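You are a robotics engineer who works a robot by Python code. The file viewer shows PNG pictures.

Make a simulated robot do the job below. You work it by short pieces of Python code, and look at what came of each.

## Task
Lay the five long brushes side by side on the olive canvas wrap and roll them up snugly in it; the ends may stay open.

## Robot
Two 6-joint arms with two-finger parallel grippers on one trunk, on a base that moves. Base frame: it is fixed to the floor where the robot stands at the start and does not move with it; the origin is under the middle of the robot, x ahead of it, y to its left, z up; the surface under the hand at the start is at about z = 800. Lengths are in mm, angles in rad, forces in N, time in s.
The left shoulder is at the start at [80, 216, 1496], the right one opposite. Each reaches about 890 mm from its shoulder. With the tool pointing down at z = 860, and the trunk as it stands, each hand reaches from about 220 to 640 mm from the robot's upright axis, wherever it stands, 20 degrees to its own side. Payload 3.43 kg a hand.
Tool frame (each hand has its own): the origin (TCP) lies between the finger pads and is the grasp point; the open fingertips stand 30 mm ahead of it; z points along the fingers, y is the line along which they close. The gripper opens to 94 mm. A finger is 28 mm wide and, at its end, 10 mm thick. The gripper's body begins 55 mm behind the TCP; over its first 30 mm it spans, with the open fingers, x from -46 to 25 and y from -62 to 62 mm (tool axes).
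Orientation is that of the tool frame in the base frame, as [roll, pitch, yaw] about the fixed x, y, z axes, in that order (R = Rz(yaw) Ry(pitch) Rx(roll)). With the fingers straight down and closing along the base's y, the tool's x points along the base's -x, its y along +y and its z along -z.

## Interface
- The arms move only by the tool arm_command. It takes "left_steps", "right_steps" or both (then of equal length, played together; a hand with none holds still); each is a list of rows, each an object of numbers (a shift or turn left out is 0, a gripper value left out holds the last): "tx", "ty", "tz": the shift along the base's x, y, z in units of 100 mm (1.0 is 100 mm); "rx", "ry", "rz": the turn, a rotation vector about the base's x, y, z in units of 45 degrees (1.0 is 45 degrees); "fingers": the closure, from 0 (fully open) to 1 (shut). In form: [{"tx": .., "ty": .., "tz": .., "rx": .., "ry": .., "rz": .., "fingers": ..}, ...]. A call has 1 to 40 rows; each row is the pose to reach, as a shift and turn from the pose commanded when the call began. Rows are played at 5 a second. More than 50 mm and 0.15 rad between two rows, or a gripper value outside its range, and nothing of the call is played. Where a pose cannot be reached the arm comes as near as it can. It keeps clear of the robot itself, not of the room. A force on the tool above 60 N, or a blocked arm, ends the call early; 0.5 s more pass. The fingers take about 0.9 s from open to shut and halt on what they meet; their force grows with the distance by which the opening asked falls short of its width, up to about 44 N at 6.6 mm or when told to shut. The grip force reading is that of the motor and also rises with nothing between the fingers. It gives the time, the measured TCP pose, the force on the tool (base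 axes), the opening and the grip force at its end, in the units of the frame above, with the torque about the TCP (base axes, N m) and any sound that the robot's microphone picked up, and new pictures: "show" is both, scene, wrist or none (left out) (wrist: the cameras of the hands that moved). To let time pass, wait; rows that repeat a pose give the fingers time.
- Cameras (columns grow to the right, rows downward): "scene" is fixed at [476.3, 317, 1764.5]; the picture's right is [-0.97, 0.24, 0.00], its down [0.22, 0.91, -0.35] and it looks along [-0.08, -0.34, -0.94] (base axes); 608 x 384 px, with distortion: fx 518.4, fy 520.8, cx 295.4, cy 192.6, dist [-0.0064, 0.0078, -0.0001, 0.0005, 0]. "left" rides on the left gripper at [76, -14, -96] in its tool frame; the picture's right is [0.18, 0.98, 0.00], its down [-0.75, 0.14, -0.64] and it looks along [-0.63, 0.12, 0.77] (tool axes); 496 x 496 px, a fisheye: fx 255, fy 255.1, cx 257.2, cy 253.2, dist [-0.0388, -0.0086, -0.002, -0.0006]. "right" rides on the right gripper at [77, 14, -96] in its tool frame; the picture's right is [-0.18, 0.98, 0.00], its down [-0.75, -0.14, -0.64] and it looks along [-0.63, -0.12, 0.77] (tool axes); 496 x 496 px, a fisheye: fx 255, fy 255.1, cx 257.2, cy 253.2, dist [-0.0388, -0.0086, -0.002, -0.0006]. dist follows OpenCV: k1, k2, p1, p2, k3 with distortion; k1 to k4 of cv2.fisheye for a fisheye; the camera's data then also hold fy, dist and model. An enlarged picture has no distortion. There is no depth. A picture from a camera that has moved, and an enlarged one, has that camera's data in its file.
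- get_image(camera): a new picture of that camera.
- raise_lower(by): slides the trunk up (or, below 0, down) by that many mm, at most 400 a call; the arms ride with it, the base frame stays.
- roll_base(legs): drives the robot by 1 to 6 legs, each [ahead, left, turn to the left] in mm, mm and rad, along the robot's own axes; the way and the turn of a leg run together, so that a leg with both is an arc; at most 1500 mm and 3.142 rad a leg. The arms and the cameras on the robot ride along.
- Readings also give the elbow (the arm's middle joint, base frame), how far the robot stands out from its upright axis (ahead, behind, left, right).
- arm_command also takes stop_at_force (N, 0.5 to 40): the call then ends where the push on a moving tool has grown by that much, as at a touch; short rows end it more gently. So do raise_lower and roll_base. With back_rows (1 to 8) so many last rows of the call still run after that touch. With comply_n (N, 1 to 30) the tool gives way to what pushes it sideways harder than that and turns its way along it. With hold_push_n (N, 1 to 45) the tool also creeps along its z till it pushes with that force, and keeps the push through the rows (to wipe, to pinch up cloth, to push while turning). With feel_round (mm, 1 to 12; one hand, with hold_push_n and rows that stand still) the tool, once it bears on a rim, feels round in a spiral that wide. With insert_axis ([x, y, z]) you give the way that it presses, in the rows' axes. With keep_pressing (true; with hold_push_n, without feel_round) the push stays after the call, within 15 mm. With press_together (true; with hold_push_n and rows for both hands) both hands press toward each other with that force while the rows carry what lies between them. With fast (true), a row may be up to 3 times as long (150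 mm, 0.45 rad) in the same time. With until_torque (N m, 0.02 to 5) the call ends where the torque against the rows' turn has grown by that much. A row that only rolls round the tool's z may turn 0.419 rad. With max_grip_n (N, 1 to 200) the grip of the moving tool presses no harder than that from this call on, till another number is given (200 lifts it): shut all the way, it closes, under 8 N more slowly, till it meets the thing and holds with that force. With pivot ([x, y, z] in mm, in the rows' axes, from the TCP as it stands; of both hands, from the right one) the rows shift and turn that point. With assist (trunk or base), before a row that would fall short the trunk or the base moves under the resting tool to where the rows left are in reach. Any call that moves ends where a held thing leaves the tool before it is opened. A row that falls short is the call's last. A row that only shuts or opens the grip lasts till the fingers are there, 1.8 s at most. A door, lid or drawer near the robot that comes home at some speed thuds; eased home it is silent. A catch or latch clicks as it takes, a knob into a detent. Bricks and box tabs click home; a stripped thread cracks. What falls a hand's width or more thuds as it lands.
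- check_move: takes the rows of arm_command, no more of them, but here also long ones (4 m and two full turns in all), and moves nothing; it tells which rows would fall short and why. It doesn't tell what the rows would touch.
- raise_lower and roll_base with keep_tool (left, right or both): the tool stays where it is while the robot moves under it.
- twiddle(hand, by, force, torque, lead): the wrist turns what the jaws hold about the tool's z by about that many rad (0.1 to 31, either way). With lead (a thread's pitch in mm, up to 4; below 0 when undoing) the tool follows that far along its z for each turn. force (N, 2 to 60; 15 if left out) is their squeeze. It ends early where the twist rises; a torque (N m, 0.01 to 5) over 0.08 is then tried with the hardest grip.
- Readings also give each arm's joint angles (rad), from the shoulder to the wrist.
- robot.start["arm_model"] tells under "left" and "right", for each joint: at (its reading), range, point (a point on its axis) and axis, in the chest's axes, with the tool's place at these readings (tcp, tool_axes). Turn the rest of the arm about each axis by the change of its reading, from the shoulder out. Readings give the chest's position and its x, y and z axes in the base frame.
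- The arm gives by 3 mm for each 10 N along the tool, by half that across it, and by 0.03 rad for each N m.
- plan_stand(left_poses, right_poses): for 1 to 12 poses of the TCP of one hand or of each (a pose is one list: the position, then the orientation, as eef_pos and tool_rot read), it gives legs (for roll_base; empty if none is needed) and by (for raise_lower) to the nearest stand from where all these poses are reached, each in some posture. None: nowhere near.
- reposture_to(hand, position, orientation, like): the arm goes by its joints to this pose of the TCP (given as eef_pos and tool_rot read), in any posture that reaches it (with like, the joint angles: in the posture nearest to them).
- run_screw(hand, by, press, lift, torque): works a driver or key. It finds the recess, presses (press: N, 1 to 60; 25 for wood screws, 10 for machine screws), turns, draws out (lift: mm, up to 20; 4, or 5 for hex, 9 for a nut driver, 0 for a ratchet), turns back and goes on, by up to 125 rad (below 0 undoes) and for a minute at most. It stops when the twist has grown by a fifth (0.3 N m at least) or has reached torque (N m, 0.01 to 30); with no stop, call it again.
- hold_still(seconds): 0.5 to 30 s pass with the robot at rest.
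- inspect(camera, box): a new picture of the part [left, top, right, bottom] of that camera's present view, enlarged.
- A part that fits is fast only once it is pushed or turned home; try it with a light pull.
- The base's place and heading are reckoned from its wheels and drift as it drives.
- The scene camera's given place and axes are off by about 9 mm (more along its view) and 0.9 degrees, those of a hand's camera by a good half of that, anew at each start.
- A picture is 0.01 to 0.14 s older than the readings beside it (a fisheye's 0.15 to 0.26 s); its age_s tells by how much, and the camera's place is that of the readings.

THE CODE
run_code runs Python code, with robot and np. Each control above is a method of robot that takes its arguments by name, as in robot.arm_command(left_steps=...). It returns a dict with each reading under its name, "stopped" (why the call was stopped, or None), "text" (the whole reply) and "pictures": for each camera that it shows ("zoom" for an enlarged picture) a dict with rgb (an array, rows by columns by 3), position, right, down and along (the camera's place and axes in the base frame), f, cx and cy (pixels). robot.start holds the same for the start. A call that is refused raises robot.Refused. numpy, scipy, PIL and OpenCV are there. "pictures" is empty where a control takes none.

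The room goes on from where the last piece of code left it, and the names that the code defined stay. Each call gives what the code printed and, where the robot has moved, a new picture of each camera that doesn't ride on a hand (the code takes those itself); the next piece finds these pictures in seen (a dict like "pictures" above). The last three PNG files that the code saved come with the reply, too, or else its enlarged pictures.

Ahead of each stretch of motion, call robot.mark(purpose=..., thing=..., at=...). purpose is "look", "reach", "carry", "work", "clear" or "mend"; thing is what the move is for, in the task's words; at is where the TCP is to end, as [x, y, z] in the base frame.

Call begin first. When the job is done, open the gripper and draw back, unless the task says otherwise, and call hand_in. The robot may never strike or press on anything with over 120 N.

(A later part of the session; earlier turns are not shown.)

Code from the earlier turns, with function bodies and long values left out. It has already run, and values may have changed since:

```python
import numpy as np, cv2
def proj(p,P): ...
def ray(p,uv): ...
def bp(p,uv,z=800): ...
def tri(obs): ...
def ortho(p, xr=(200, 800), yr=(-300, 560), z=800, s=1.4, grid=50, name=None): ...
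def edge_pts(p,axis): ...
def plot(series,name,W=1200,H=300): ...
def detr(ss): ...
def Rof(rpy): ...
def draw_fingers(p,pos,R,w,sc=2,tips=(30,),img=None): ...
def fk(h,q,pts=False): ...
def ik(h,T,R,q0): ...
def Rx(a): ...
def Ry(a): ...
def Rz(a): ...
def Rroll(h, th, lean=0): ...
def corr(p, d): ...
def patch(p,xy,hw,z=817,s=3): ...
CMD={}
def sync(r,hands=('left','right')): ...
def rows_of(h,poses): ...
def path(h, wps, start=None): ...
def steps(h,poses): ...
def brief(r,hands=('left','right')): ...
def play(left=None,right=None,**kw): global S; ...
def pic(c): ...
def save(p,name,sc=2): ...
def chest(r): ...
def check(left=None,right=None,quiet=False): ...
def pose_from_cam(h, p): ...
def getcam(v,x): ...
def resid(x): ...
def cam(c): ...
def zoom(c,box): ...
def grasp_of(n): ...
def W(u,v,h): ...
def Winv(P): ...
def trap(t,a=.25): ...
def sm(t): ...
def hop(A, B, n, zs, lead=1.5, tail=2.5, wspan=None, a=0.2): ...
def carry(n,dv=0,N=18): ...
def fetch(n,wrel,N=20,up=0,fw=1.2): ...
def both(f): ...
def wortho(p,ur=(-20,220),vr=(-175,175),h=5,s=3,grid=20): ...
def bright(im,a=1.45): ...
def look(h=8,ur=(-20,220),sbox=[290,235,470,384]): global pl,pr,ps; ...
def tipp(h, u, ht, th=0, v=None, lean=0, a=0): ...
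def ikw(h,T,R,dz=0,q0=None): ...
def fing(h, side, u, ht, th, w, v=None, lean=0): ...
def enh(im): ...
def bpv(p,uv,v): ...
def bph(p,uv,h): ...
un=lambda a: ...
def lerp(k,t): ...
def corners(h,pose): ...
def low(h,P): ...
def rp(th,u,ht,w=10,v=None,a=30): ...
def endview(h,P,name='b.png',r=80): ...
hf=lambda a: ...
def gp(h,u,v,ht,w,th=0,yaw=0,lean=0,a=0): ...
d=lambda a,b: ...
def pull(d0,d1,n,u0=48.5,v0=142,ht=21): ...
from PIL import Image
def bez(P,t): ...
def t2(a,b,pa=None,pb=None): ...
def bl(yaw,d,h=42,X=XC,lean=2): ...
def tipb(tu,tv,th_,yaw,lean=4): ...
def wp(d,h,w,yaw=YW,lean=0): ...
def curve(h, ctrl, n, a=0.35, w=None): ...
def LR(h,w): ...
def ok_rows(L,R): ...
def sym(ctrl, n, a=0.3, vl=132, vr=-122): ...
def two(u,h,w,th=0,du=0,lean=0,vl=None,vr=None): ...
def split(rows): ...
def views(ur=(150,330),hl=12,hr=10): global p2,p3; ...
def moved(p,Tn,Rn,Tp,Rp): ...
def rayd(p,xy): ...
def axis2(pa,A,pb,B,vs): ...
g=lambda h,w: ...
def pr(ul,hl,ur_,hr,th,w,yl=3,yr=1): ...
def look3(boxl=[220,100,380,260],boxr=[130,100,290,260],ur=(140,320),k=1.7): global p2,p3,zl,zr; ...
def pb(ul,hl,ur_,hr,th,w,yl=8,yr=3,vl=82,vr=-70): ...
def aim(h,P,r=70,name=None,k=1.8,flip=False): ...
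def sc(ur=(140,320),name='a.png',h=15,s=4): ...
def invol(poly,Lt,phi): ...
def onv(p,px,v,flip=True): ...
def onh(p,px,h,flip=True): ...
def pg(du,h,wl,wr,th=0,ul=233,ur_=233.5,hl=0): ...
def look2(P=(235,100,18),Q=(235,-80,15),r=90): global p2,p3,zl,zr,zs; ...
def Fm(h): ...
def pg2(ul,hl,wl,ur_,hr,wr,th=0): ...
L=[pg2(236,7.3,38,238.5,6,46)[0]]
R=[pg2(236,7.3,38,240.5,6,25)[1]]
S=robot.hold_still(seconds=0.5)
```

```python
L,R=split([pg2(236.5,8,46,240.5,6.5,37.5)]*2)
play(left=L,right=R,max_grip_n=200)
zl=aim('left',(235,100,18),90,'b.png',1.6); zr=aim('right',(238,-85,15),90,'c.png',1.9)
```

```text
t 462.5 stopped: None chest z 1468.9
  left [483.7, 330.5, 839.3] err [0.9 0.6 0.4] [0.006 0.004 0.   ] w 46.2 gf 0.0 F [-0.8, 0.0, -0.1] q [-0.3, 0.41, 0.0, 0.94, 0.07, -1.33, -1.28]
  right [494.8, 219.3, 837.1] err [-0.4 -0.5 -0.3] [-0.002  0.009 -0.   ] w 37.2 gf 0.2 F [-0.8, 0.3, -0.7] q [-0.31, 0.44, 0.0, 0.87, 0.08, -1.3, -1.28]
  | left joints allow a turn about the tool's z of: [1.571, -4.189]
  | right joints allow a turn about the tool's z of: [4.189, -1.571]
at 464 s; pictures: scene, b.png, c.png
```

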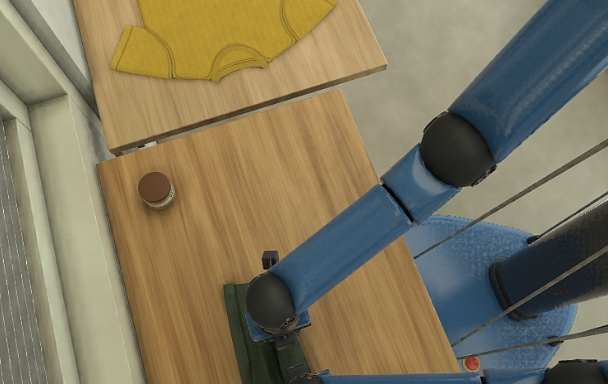

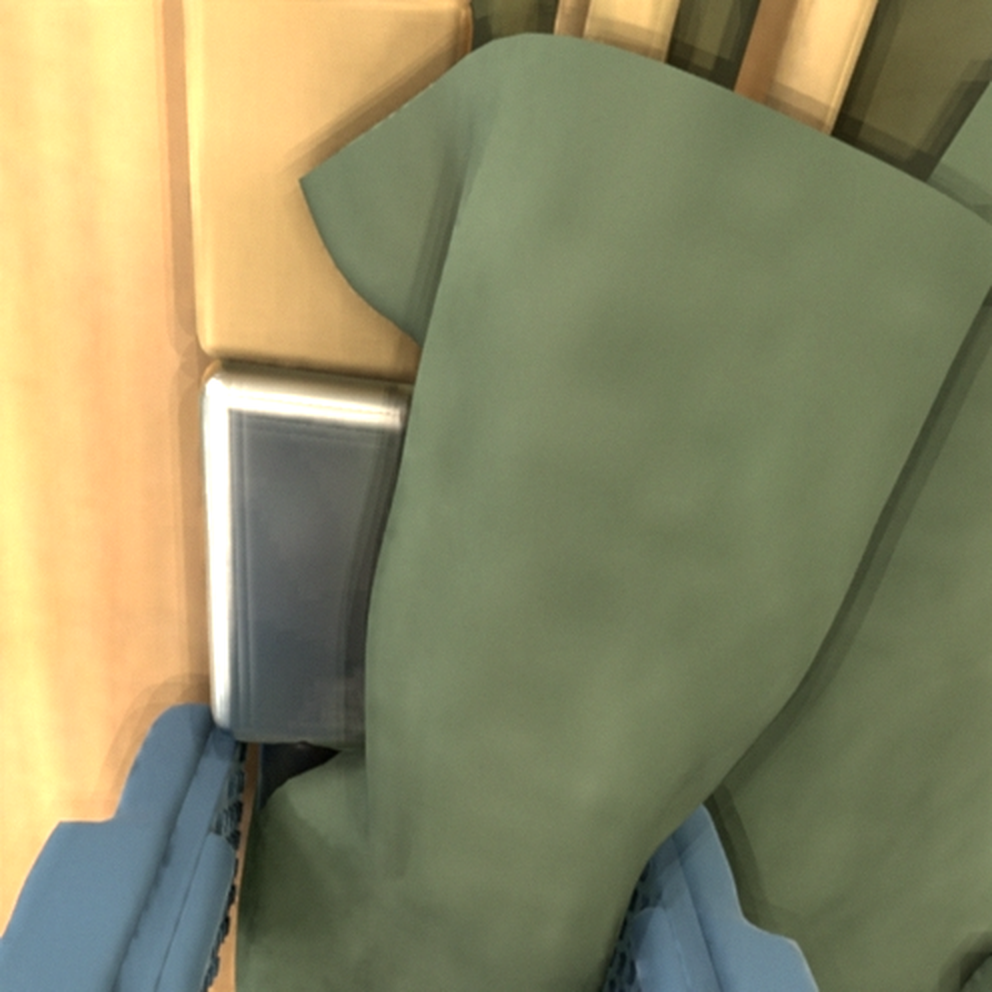

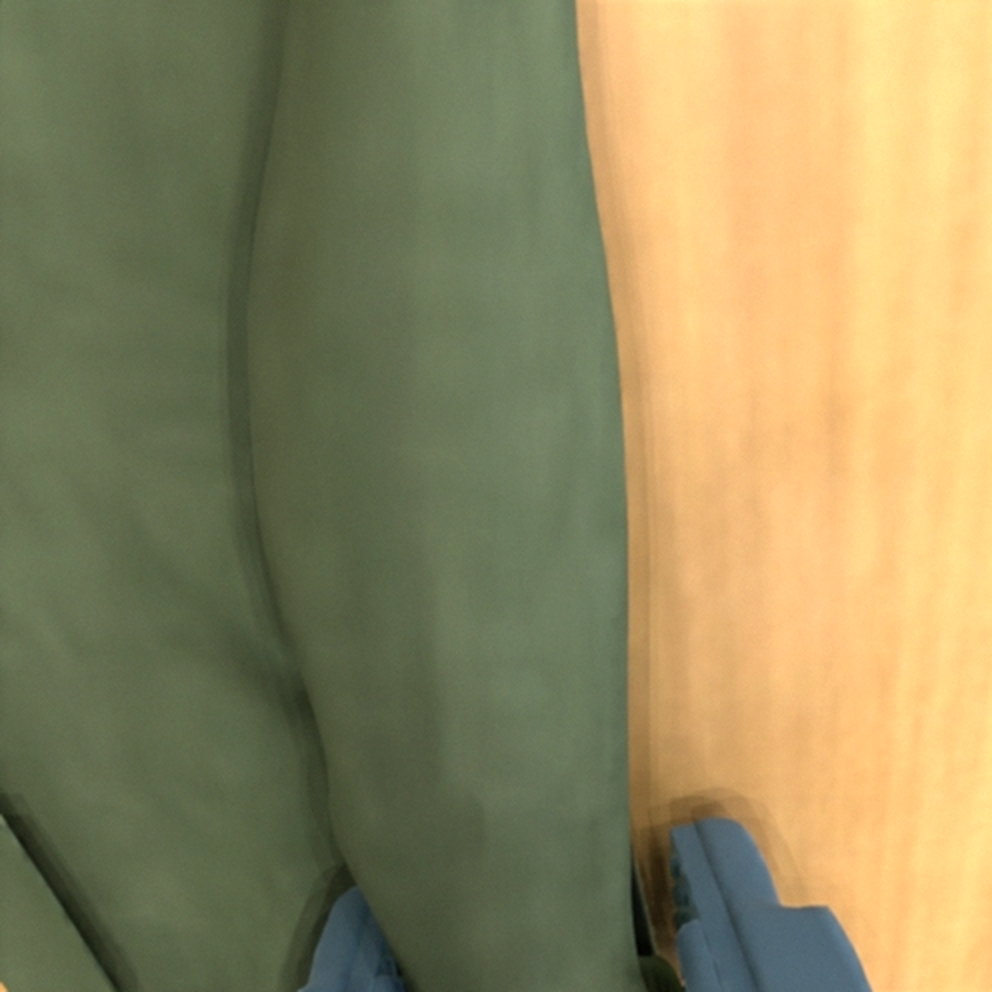

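```python
p2=cam('left'); p3=cam('right')
Image.fromarray(np.hstack([wortho(p2,ur=(170,370),vr=(6,176),h=12,s=4,grid=10),wortho(p3,ur=(170,370),vr=(-164,6),h=12,s=4,grid=10)])).save('a.png')
Image.fromarray(bright(p2['rgb'],1.6)).resize((992,992),Image.LANCZOS).save('b.png')
Image.fromarray(bright(p3['rgb'],1.9)).resize((992,992),Image.LANCZOS).save('c.png')
```

```text
at 465 s; pictures: a.png, b.png, c.png
```

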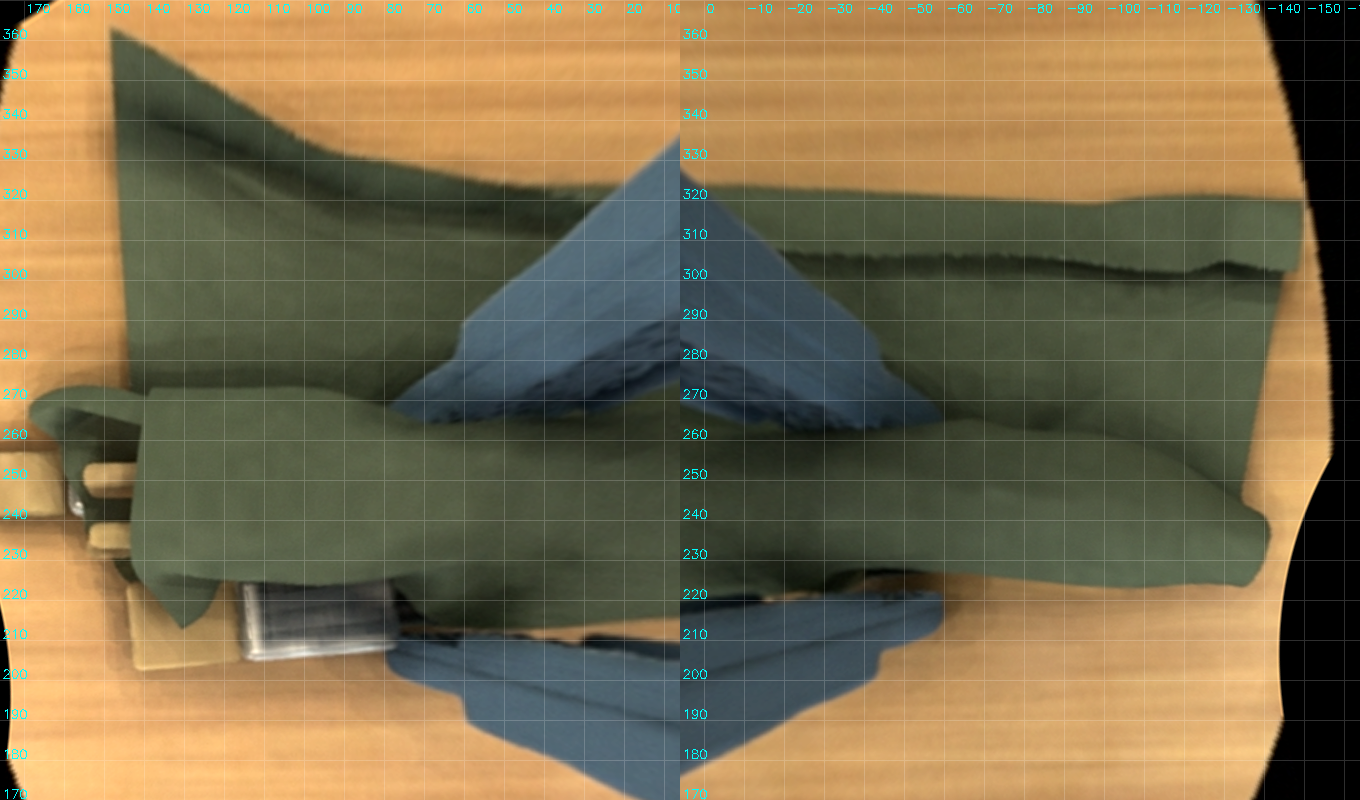

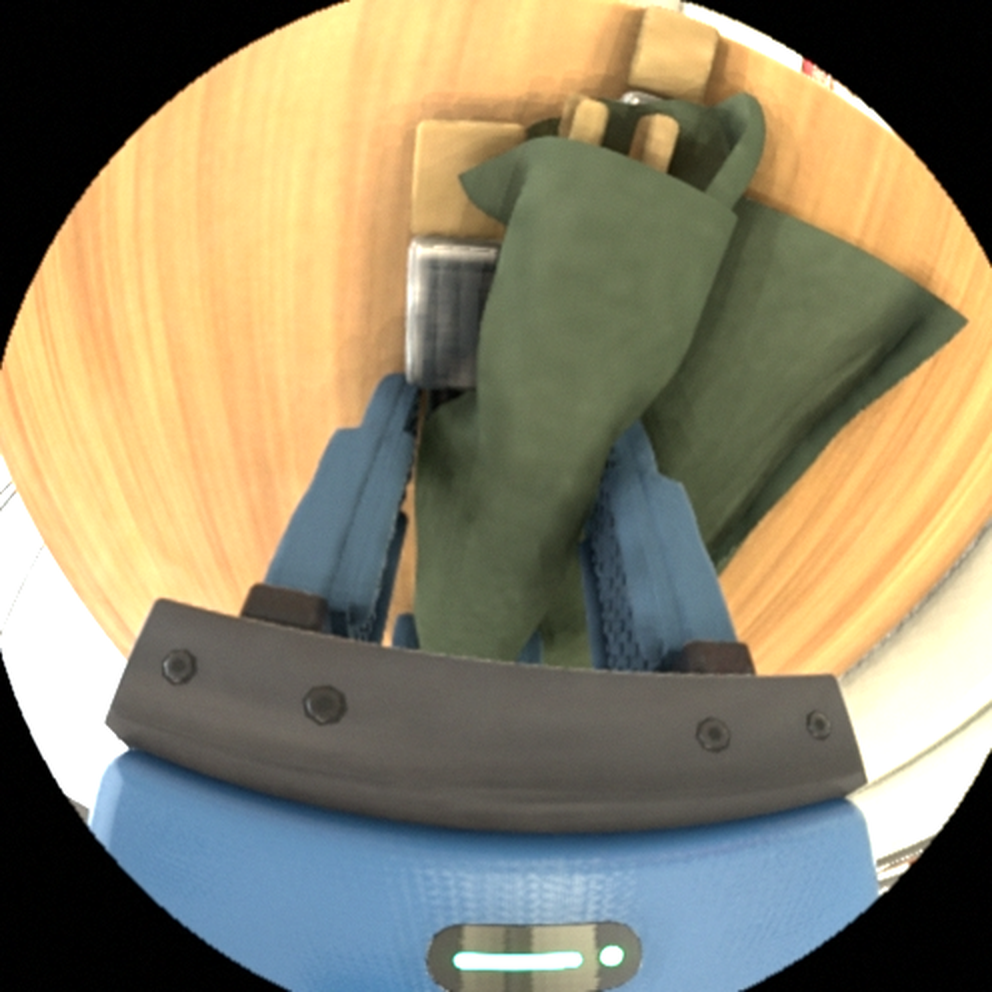

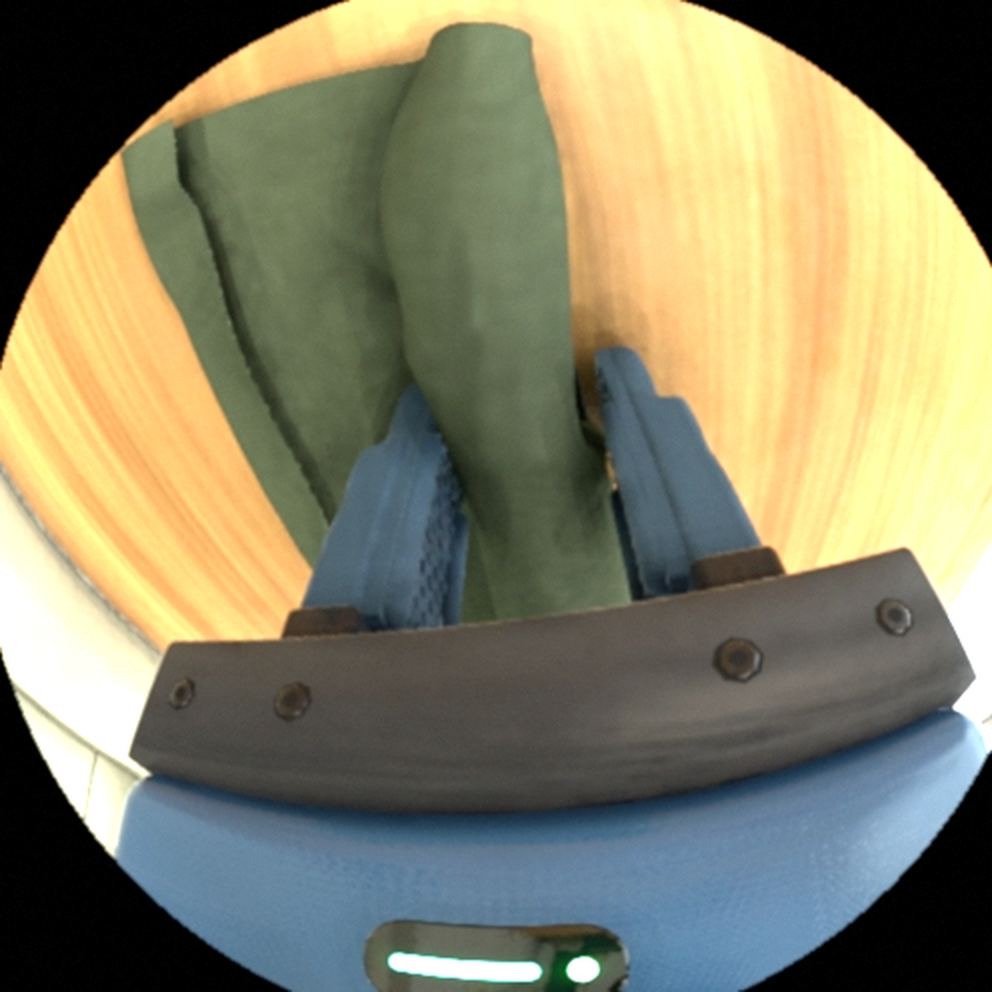

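```python
robot.mark(purpose='mend',thing='five long brushes in the olive canvas wrap',at=[float(x) for x in gp('left',240,185,50,70,lean=32)[0]])
L,R=split([pg2(236,9,60,240,8,54),pg2(235,14,64,239,14,58),pg2(235,30,66,239,30,60),pg2(235,52,66,239,52,60),pg2(235,68,70,239,72,66)])
L+=curve('left',[(235,64,68,0.5,4.5,0,70),(238,140,78,0,18,0,80),(244,190,52,0,30,0,80)],7); L+=[L[-1]]*2
R+=curve('right',[(239,-42,72,0.5,4.5,0,66),(238,-125,84,0,18,0,80),(236,-168,48,0,32,0,80)],7); R+=[R[-1]]*2
if check(left=L,right=R): play(left=L,right=R)
zl=aim('left',(240,140,14),75,'b.png',1.9,flip=True); zr=aim('right',(240,-120,20),75,'c.png',2.4,flip=True); zs=sc((180,380))
```

```text
check 14 [(26.5, 0.084), (27.4, 0.09)] every row is in reach
t 468.6 stopped: None chest z 1468.9
  left [480.3, 468.9, 878.6] err [ 0.4  0.2 -0.4] [-0.003  0.    -0.004] w 80.2 gf 0.1 F [0.1, 0.2, 0.3] q [0.18, 0.37, 0.0, 1.03, 0.52, -1.52, -1.82]
  right [500.5, 79.8, 872.3] err [-0.6 -0.5 -2.1] [0.002 0.002 0.004] w 79.3 gf 0.0 F [-0.2, -0.7, 0.1] q [0.18, 0.35, 0.0, 1.04, 0.55, -1.52, -1.82]
  | left joints allow a turn about the tool's z of: [1.047, -4.712]
  | right joints allow a turn about the tool's z of: [4.712, -1.047]
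at 469 s; pictures: scene, b.png, c.png, a.png
```

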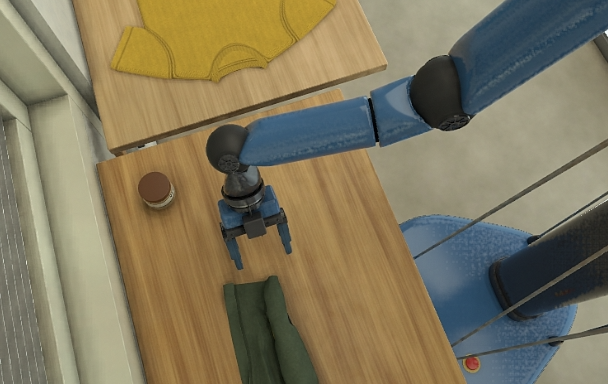

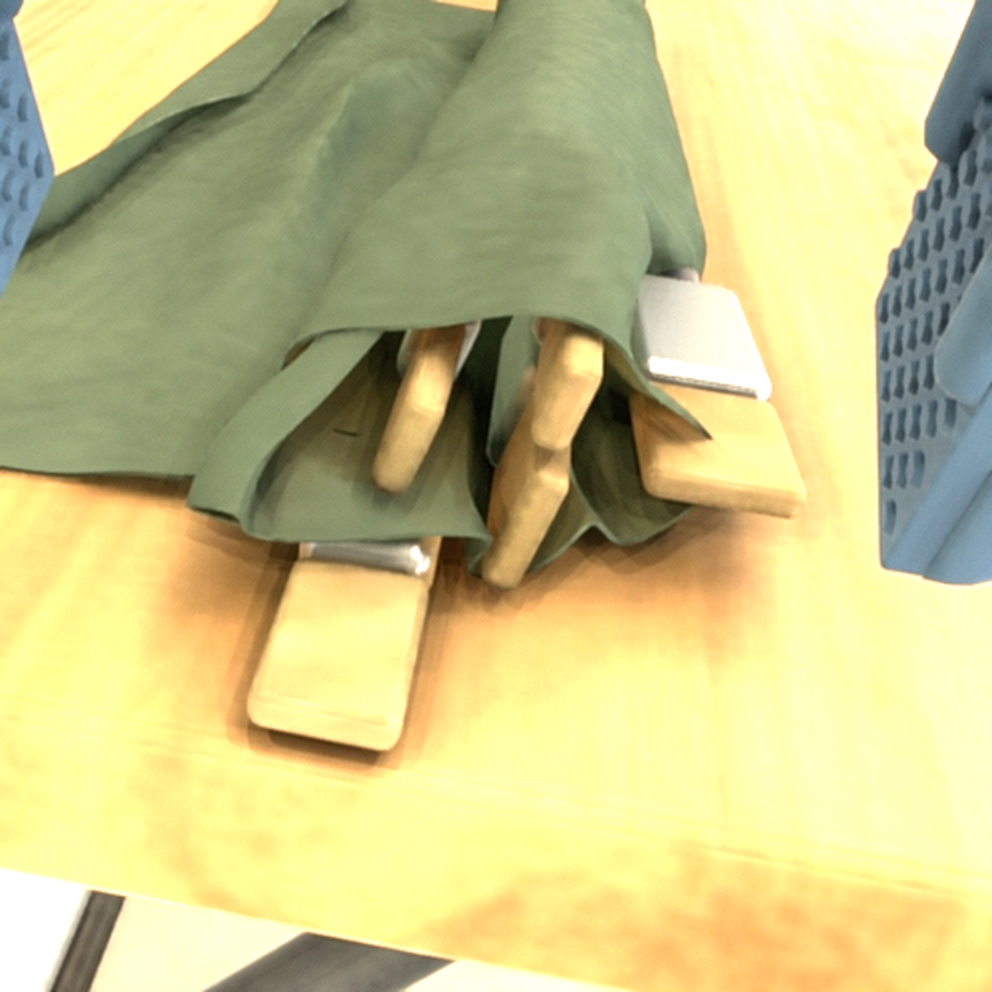

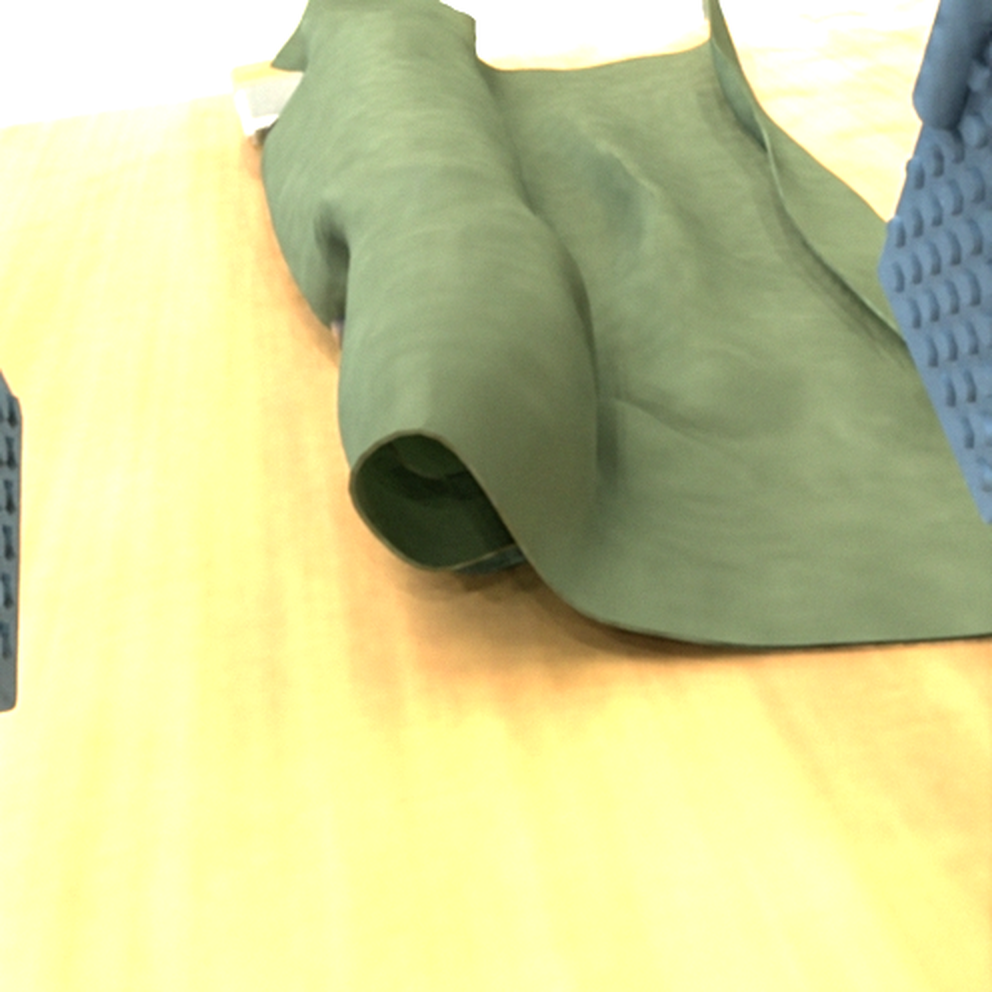

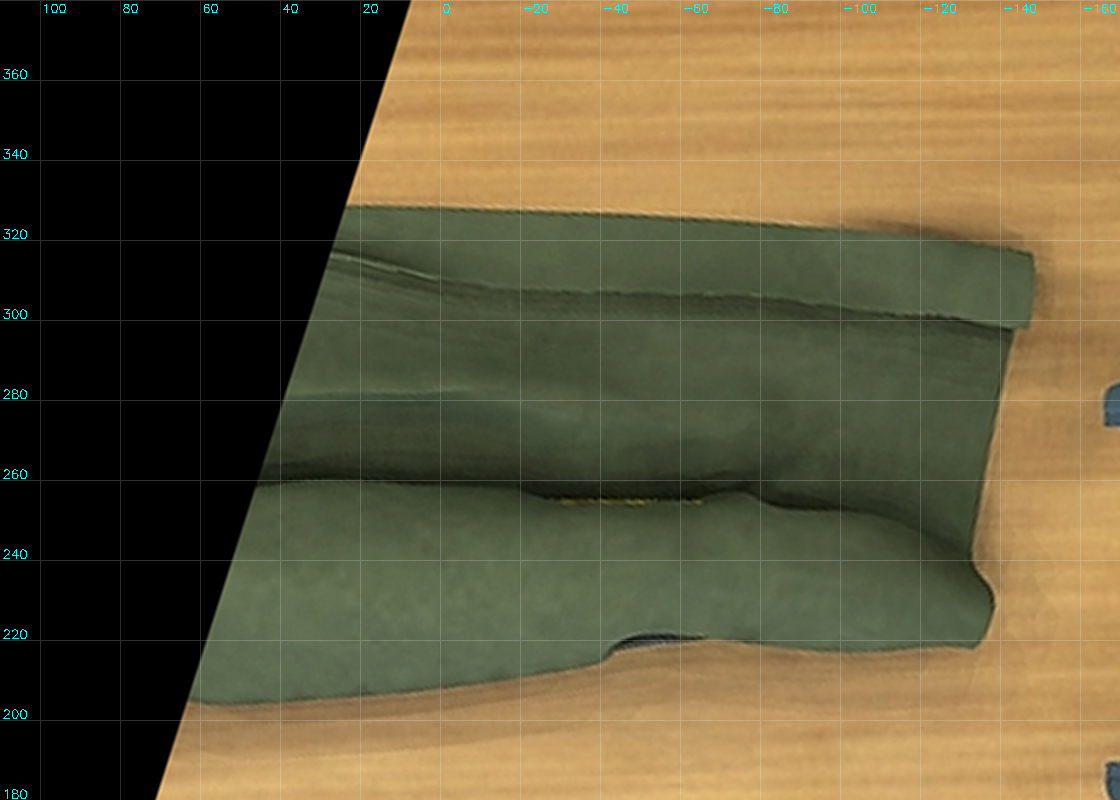

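```python
robot.mark(purpose='mend',thing='tail of the olive canvas wrap',at=[float(x) for x in gp('left',320,82,6,28,th=-10)[0]])
L=curve('left',[(244,190,52,0,30,0,80),(270,150,75,0,16,-3,50),(316,86,66,0,0,-10,30),(319,82,34,0,0,-10,30)],9); L+=[L[-1]]*2
R=curve('right',[(236,-168,48,0,32,0,80),(265,-130,72,0,16,-3,50),(311,-73,64,-2,0,-10,30),(314,-70,34,-2,0,-10,30)],9); R+=[R[-1]]*2
if check(left=L,right=R): play(left=L,right=R)
zl,zr=views(ur=(190,380),hl=8,hr=6)
```

```text
check 11 [(25.8, 0.103), (24.7, 0.109)] every row is in reach
t 471.4 stopped: None chest z 1468.9
  left [560.5, 351.8, 863.9] err [ 1.7  0.5 -0.6] [-0.002  0.007  0.003] w 30.8 gf 0.1 F [-0.5, 0.4, 0.0] q [-0.27, 0.55, 0.0, 0.78, -0.05, -1.17, -1.28]
  right [561.6, 199.7, 865.1] err [-3.6  0.2  0.6] [0.004 0.006 0.005] w 30.5 gf 0.0 F [-0.9, -0.7, -0.5] q [-0.28, 0.52, 0.0, 0.84, -0.05, -1.19, -1.25]
  | left joints allow a turn about the tool's z of: [1.745, -4.189]
  | right joints allow a turn about the tool's z of: [4.189, -1.745]
at 471 s; pictures: scene, b.png, c.png, a.png
```

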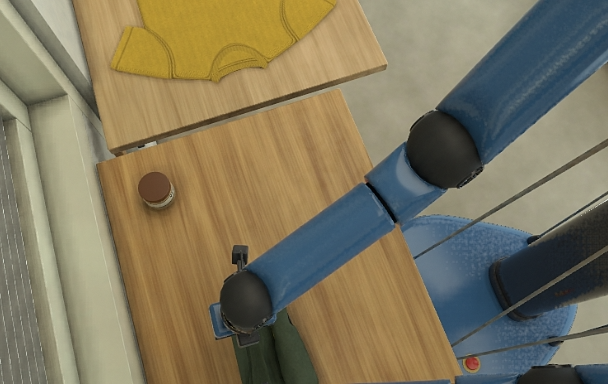

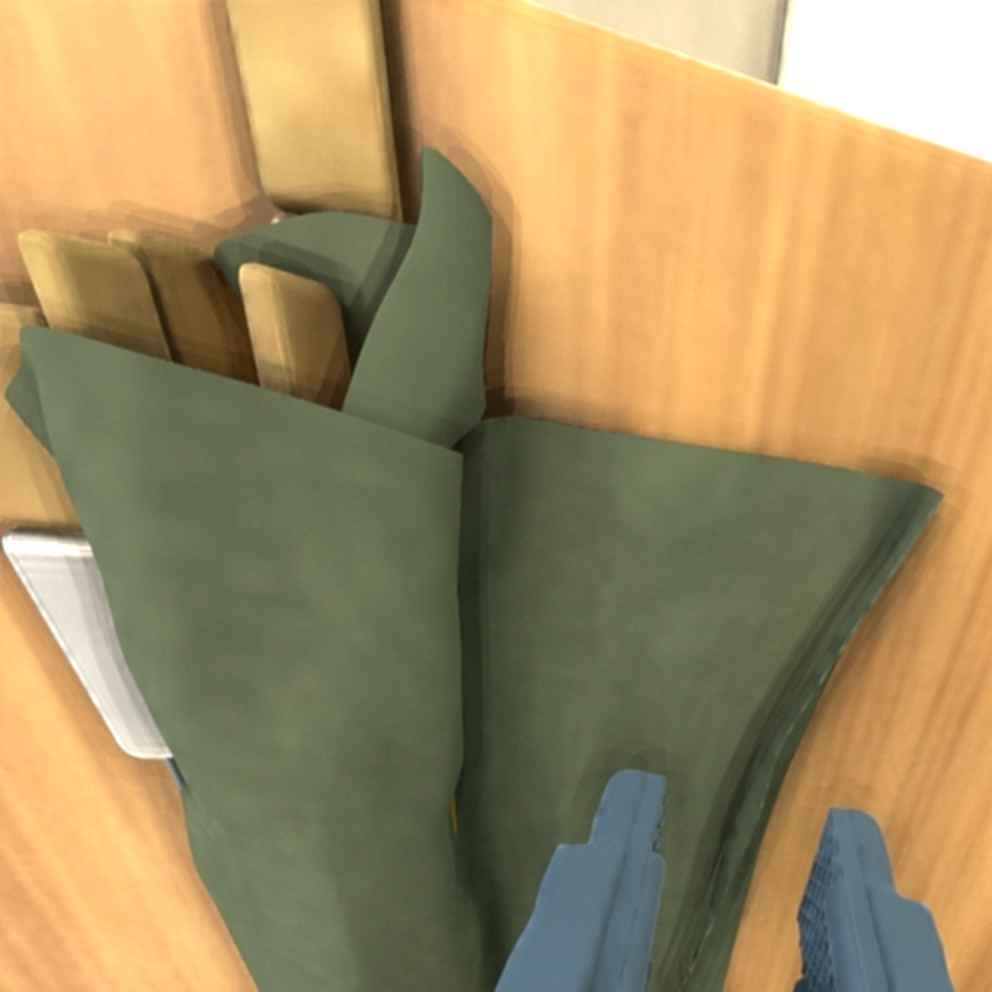

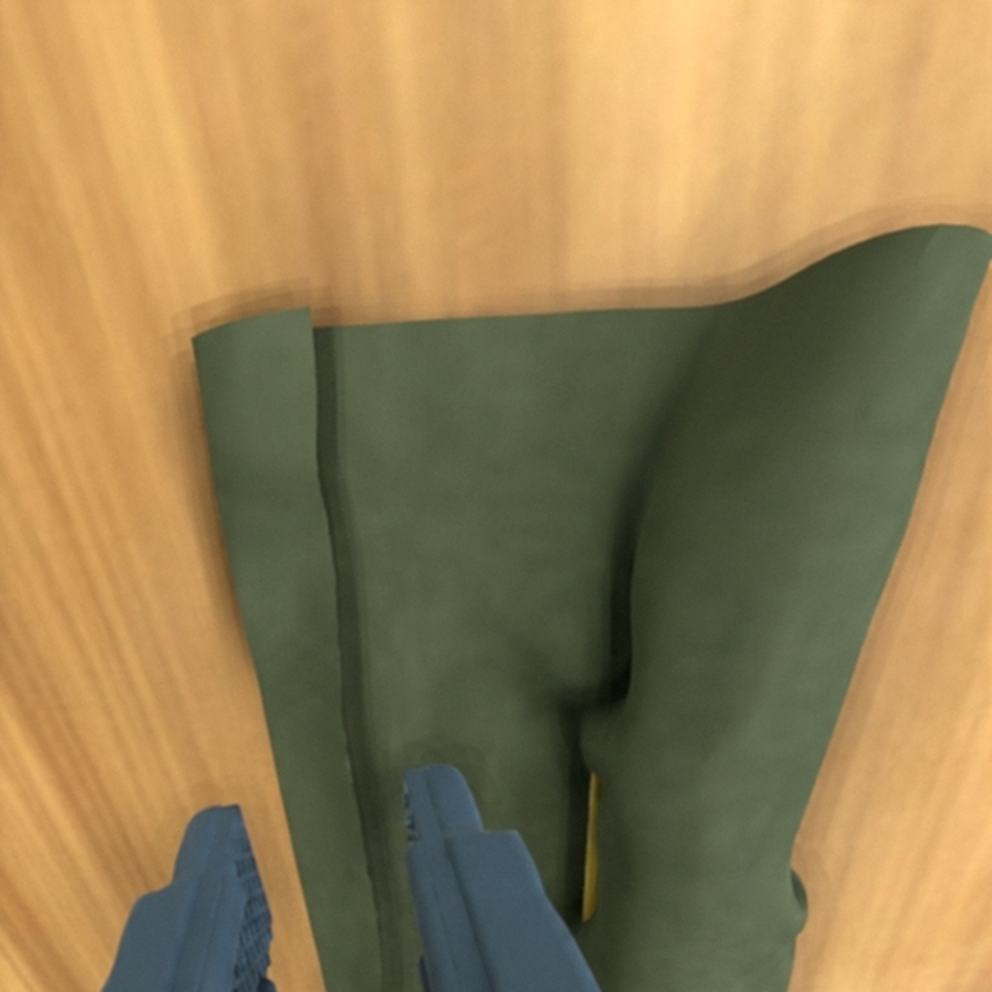

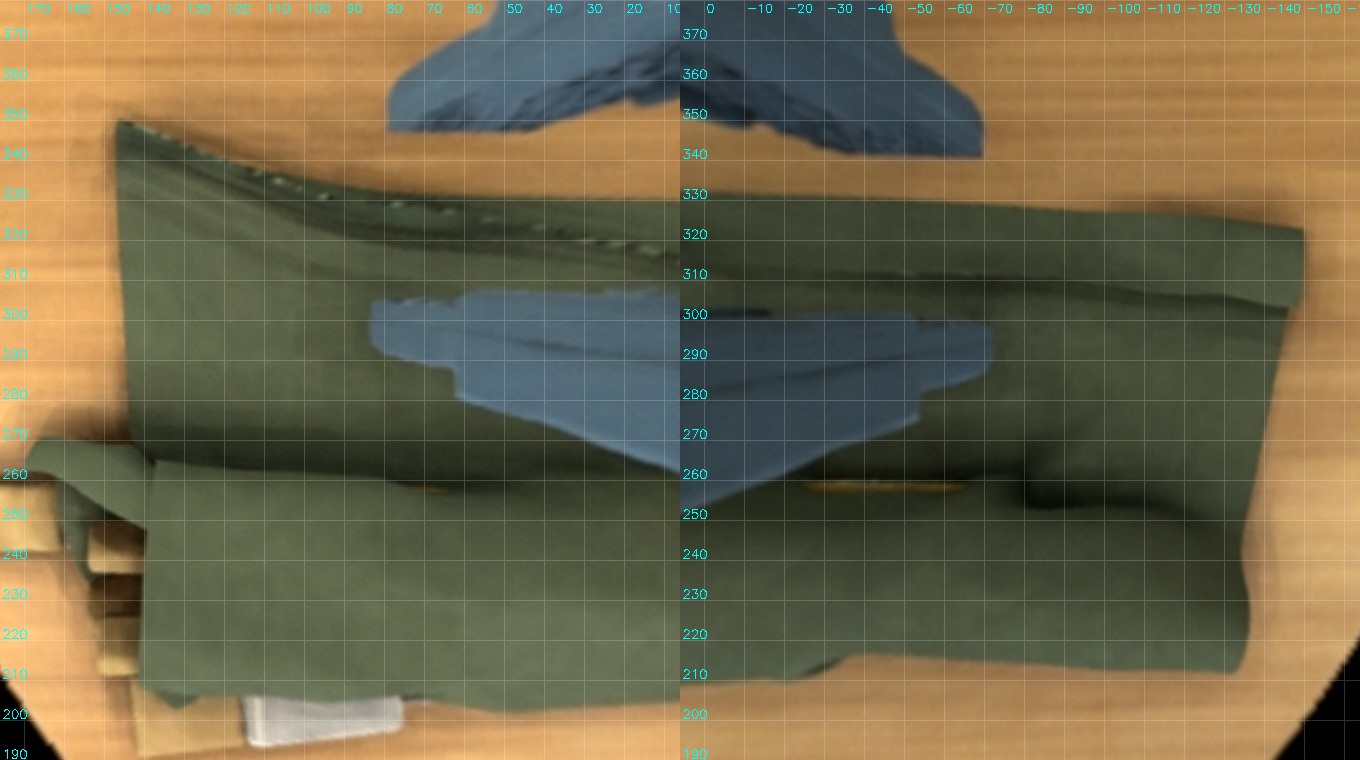

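```python
def pt(ul,hl,wl,ur_,hr,wr,tl=-11,tr=-6,yl=-3,yr=-2,vl=82,vr=-70): return gp('left',ul,vl,hl,wl,th=tl,yaw=yl),gp('right',ur_,vr,hr,wr,th=tr,yaw=yr)
L,R=split([pt(322,26,24,316,25,28),pt(323,16,22,317,14,28),pt(323,9.5,22,317,7.5,28),pt(323,8,14,317,5.5,28),pt(323,6.5,0,317,5.5,28)])
print(check(right=[pt(323,6.5,0,317,0,28)[1]]))
if check(left=L,right=R):
    play(left=L,right=R)
    R=[pt(323,6.5,0,317,5.5,w)[1] for w in (28,28,0)]
    play(right=R,hold_push_n=4)
    CMD['right'][0][2]-=1.2; CMD['right'][2]=0
    L,R=split([pt(322,12,0,316,10,0,tr=-7),pt(318,26,0,313,24,0,tr=-8),pt(311,42,0,307,40,0,tr=-9),pt(311,42,0,307,40,0,tr=-9)])
    if check(left=L,right=R): play(left=L,right=R)
zl,zr=views(ur=(190,380),hl=8,hr=6)
```

```text
check 1 [(34.1, 0.07)] every row is in reach
True
check 5 [(10.0, 0.055), (11.0, 0.07)] every row is in reach
t 472.8 stopped: None chest z 1468.5
  left [562.7, 351.9, 836.2] err [ 0.5  0.  -0.7] [0.001 0.004 0.001] w 1.4 gf 44.1 F [-0.2, 0.7, 3.5] q [-0.27, 0.61, 0.0, 0.57, -0.05, -1.0, -1.34]
  right [569.1, 201.1, 836.9] err [-1.1  1.3  0.6] [ 0.003 -0.002  0.004] w 28.6 gf 0.0 F [0.2, 0.1, -0.4] q [-0.27, 0.72, 0.0, 0.36, -0.03, -0.99, -1.25]
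  | left joints allow a turn about the tool's z of: [1.571, -4.189]
  | right joints allow a turn about the tool's z of: [4.189, -1.745]
t 473.4 stopped: None chest z 1468.4
  right [567.6, 199.6, 833.3] err [-2.6 -0.2 -3. ] [0.003 0.    0.004] w 28.6 gf 0.1 F [-0.1, 0.6, 0.7] q [-0.27, 0.74, 0.0, 0.32, -0.03, -0.96, -1.25]
  | right hand out of reach, approached as far as the arm can: row 2 (row 2: the arm is stretched; short by 0.0 mm and 0.0 rad)
  | right joints allow a turn about the tool's z of: [0.0, -0.524]
check 4 [(17.5, 0.0), (17.2, 0.018)] every row is in reach
t 474.7 stopped: None chest z 1468.1
  left [550.4, 351.2, 870.2] err [ 0.1  0.2 -2.2] [-0.     0.006  0.001] w 1.4 gf 44.0 F [0.5, 0.8, -0.2] q [-0.27, 0.48, 0.0, 0.91, -0.04, -1.21, -1.34]
  right [559.4, 200.9, 872.6] err [0.7 1.9 2. ] [-0.004  0.     0.003] w 0.3 gf 31.8 F [-0.4, -0.1, 0.3] q [-0.28, 0.5, 0.0, 0.9, -0.05, -1.24, -1.24]
  | left joints allow a turn about the tool's z of: [1.571, -4.363]
  | right joints allow a turn about the tool's z of: [4.189, -1.745]
at 475 s; pictures: scene, b.png, c.png, a.png
```

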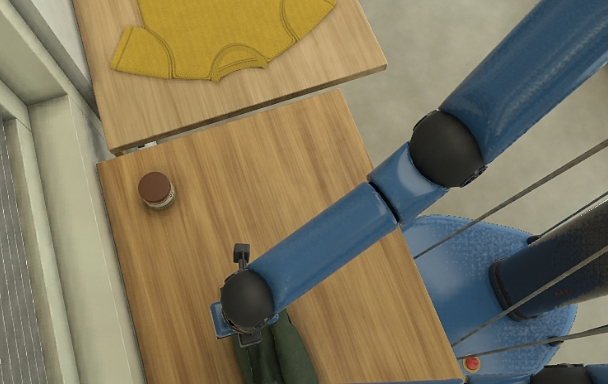

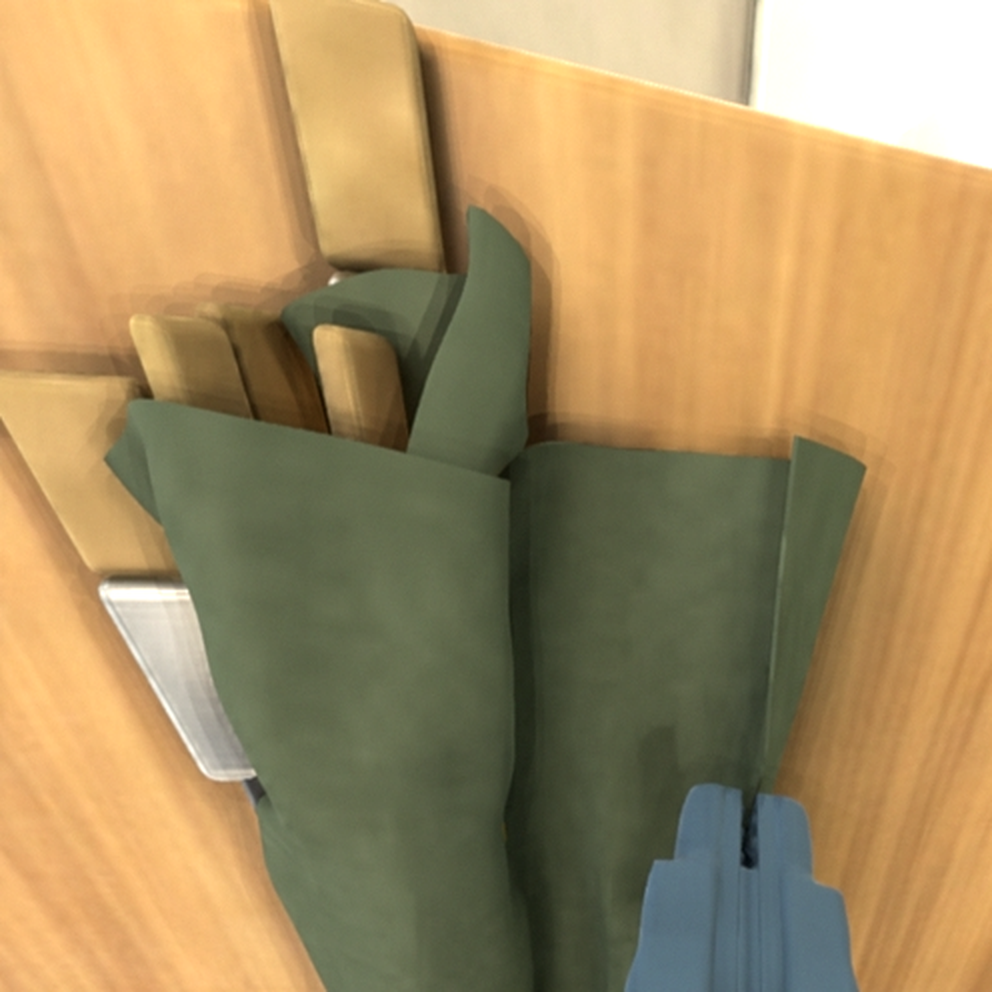

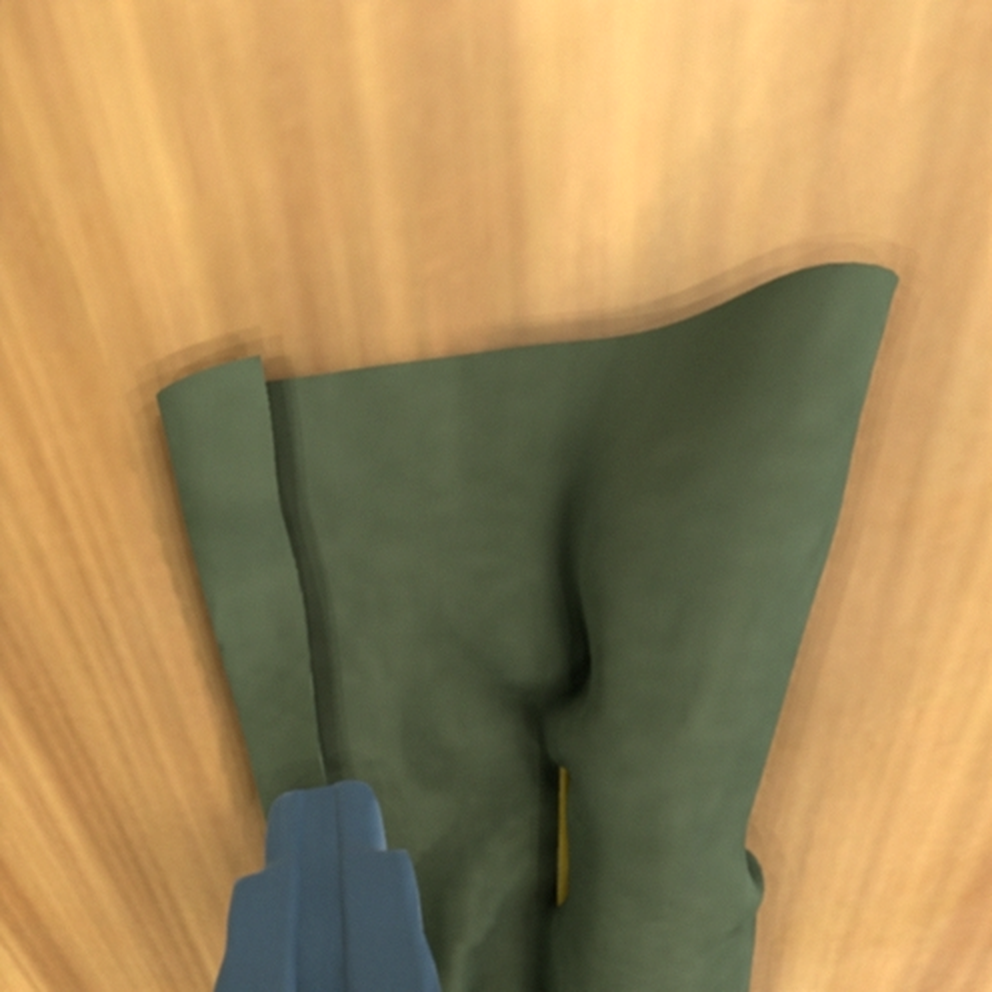

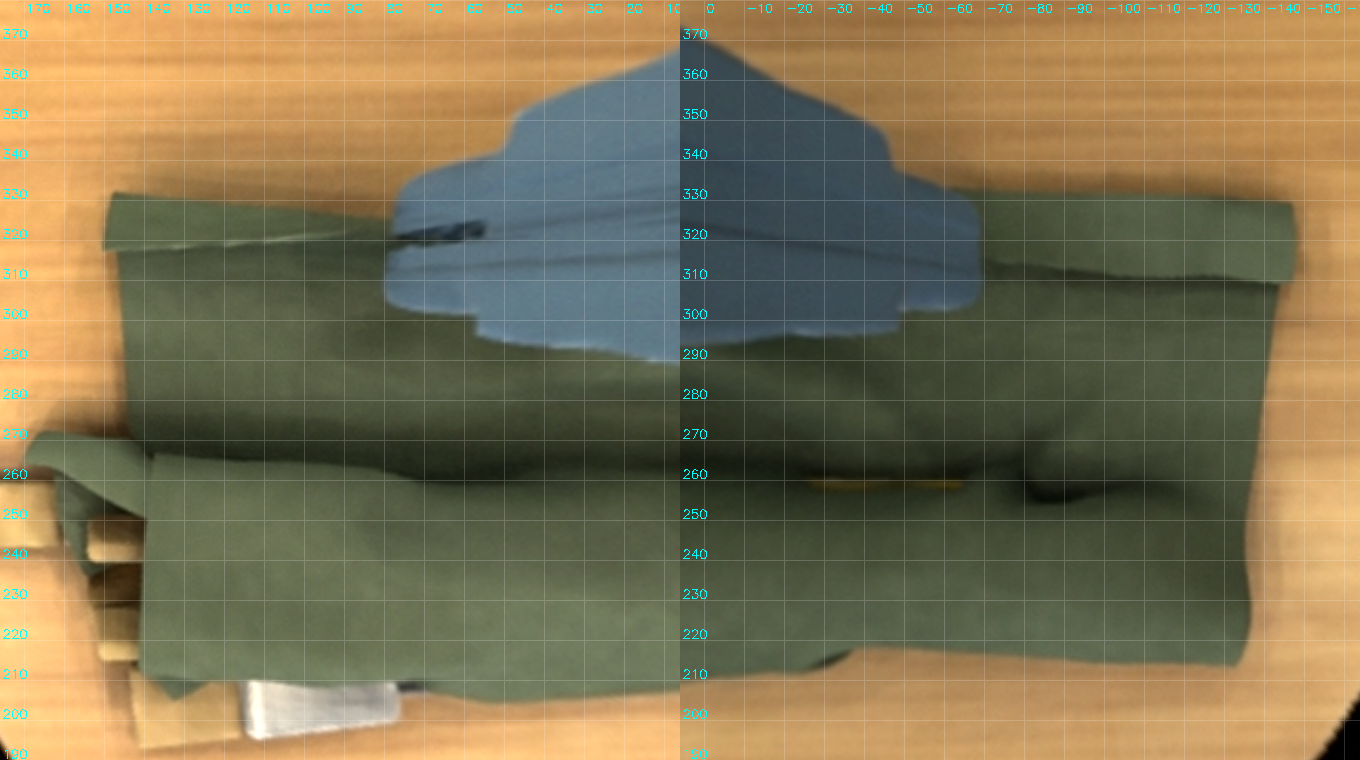

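```python
sync(S,('right',)); CMD['right'][2]=0; CMD['right'][0][2]+=0.8
g=lambda u,h,w: gp('right',u,-70,h,w,th=-12,yaw=-2)
R=[g(312,34,30),g(318,22,32),g(320,12,32),g(320,7.5,32),g(320,7,32)]
if check(right=R): play(right=R)
zr=aim('right',(320,-80,5),50,'c.png',1.9)
```

```text
check 5 [(13.4, 0.053)] every row is in reach
t 475.8 stopped: None chest z 1468.7
  right [569.8, 198.8, 836.7] err [-0.3 -1.1 -0.6] [ 0.005  0.004 -0.005] w 32.0 gf 0.1 F [0.4, 0.3, 0.1] q [-0.28, 0.57, 0.0, 0.64, -0.07, -1.01, -1.22]
  | right joints allow a turn about the tool's z of: [4.189, -1.745]
at 476 s; pictures: scene, c.png
```

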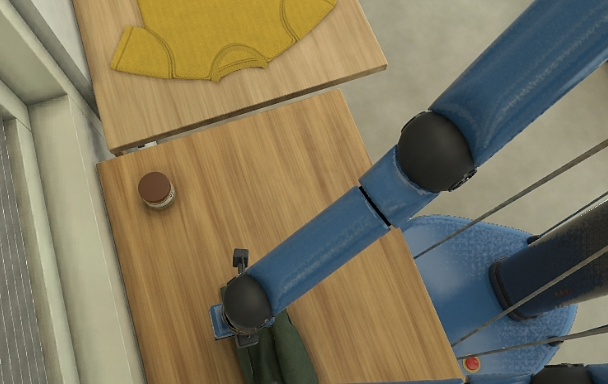

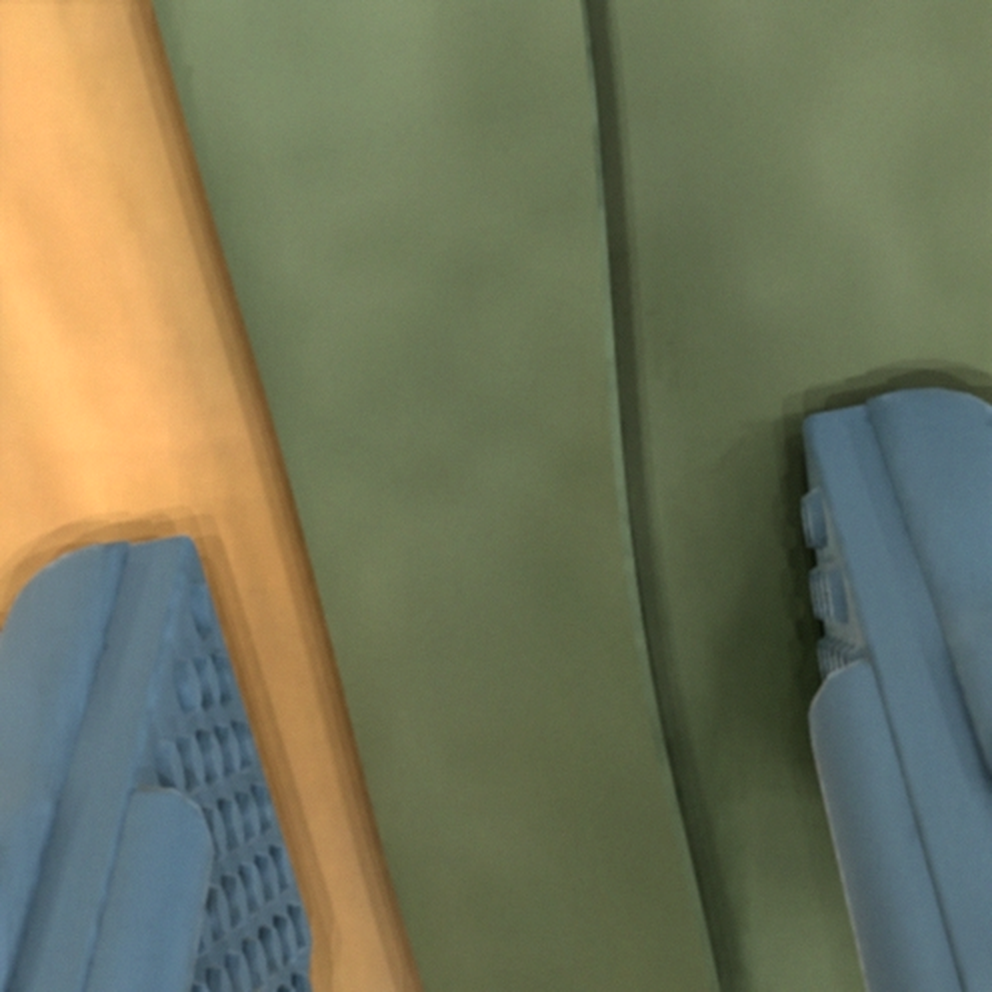

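```python
R=[g(320.5,6.2,28),g(322,5.6,22),g(323.5,5,16),g(324,4.2,10),g(324,3.5,4),g(324,3.0,0),g(324,3.0,0)]
if check(right=R): play(right=R)
R=[g(322,10,0),g(317,25,0),g(308,41,0),g(308,41,0)]
if check(right=R): play(right=R)
zl,zr=views(ur=(190,380),hl=8,hr=6)
```

```text
check 7 [(1.6, 0.0)] every row is in reach
t 479.3 stopped: None chest z 1468.7
  right [574.1, 198.5, 831.7] err [-0.  -1.7 -1.6] [0.004 0.002 0.002] w 1.9 gf 44.0 F [-0.5, -0.8, 1.1] q [-0.27, 0.61, 0.0, 0.55, -0.07, -0.97, -1.23]
  | right joints allow a turn about the tool's z of: [4.189, -1.745]
check 4 [(18.4, 0.0)] every row is in reach
t 480.7 stopped: None chest z 1468.3
  right [558.9, 197.4, 871.4] err [ 0.8 -1.6  0.1] [0.004 0.002 0.002] w 1.9 gf 44.2 F [0.8, -0.5, -0.1] q [-0.28, 0.46, 0.0, 0.96, -0.06, -1.21, -1.24]
  | right joints allow a turn about the tool's z of: [4.189, -1.745]
at 481 s; pictures: scene, b.png, c.png, a.png
```

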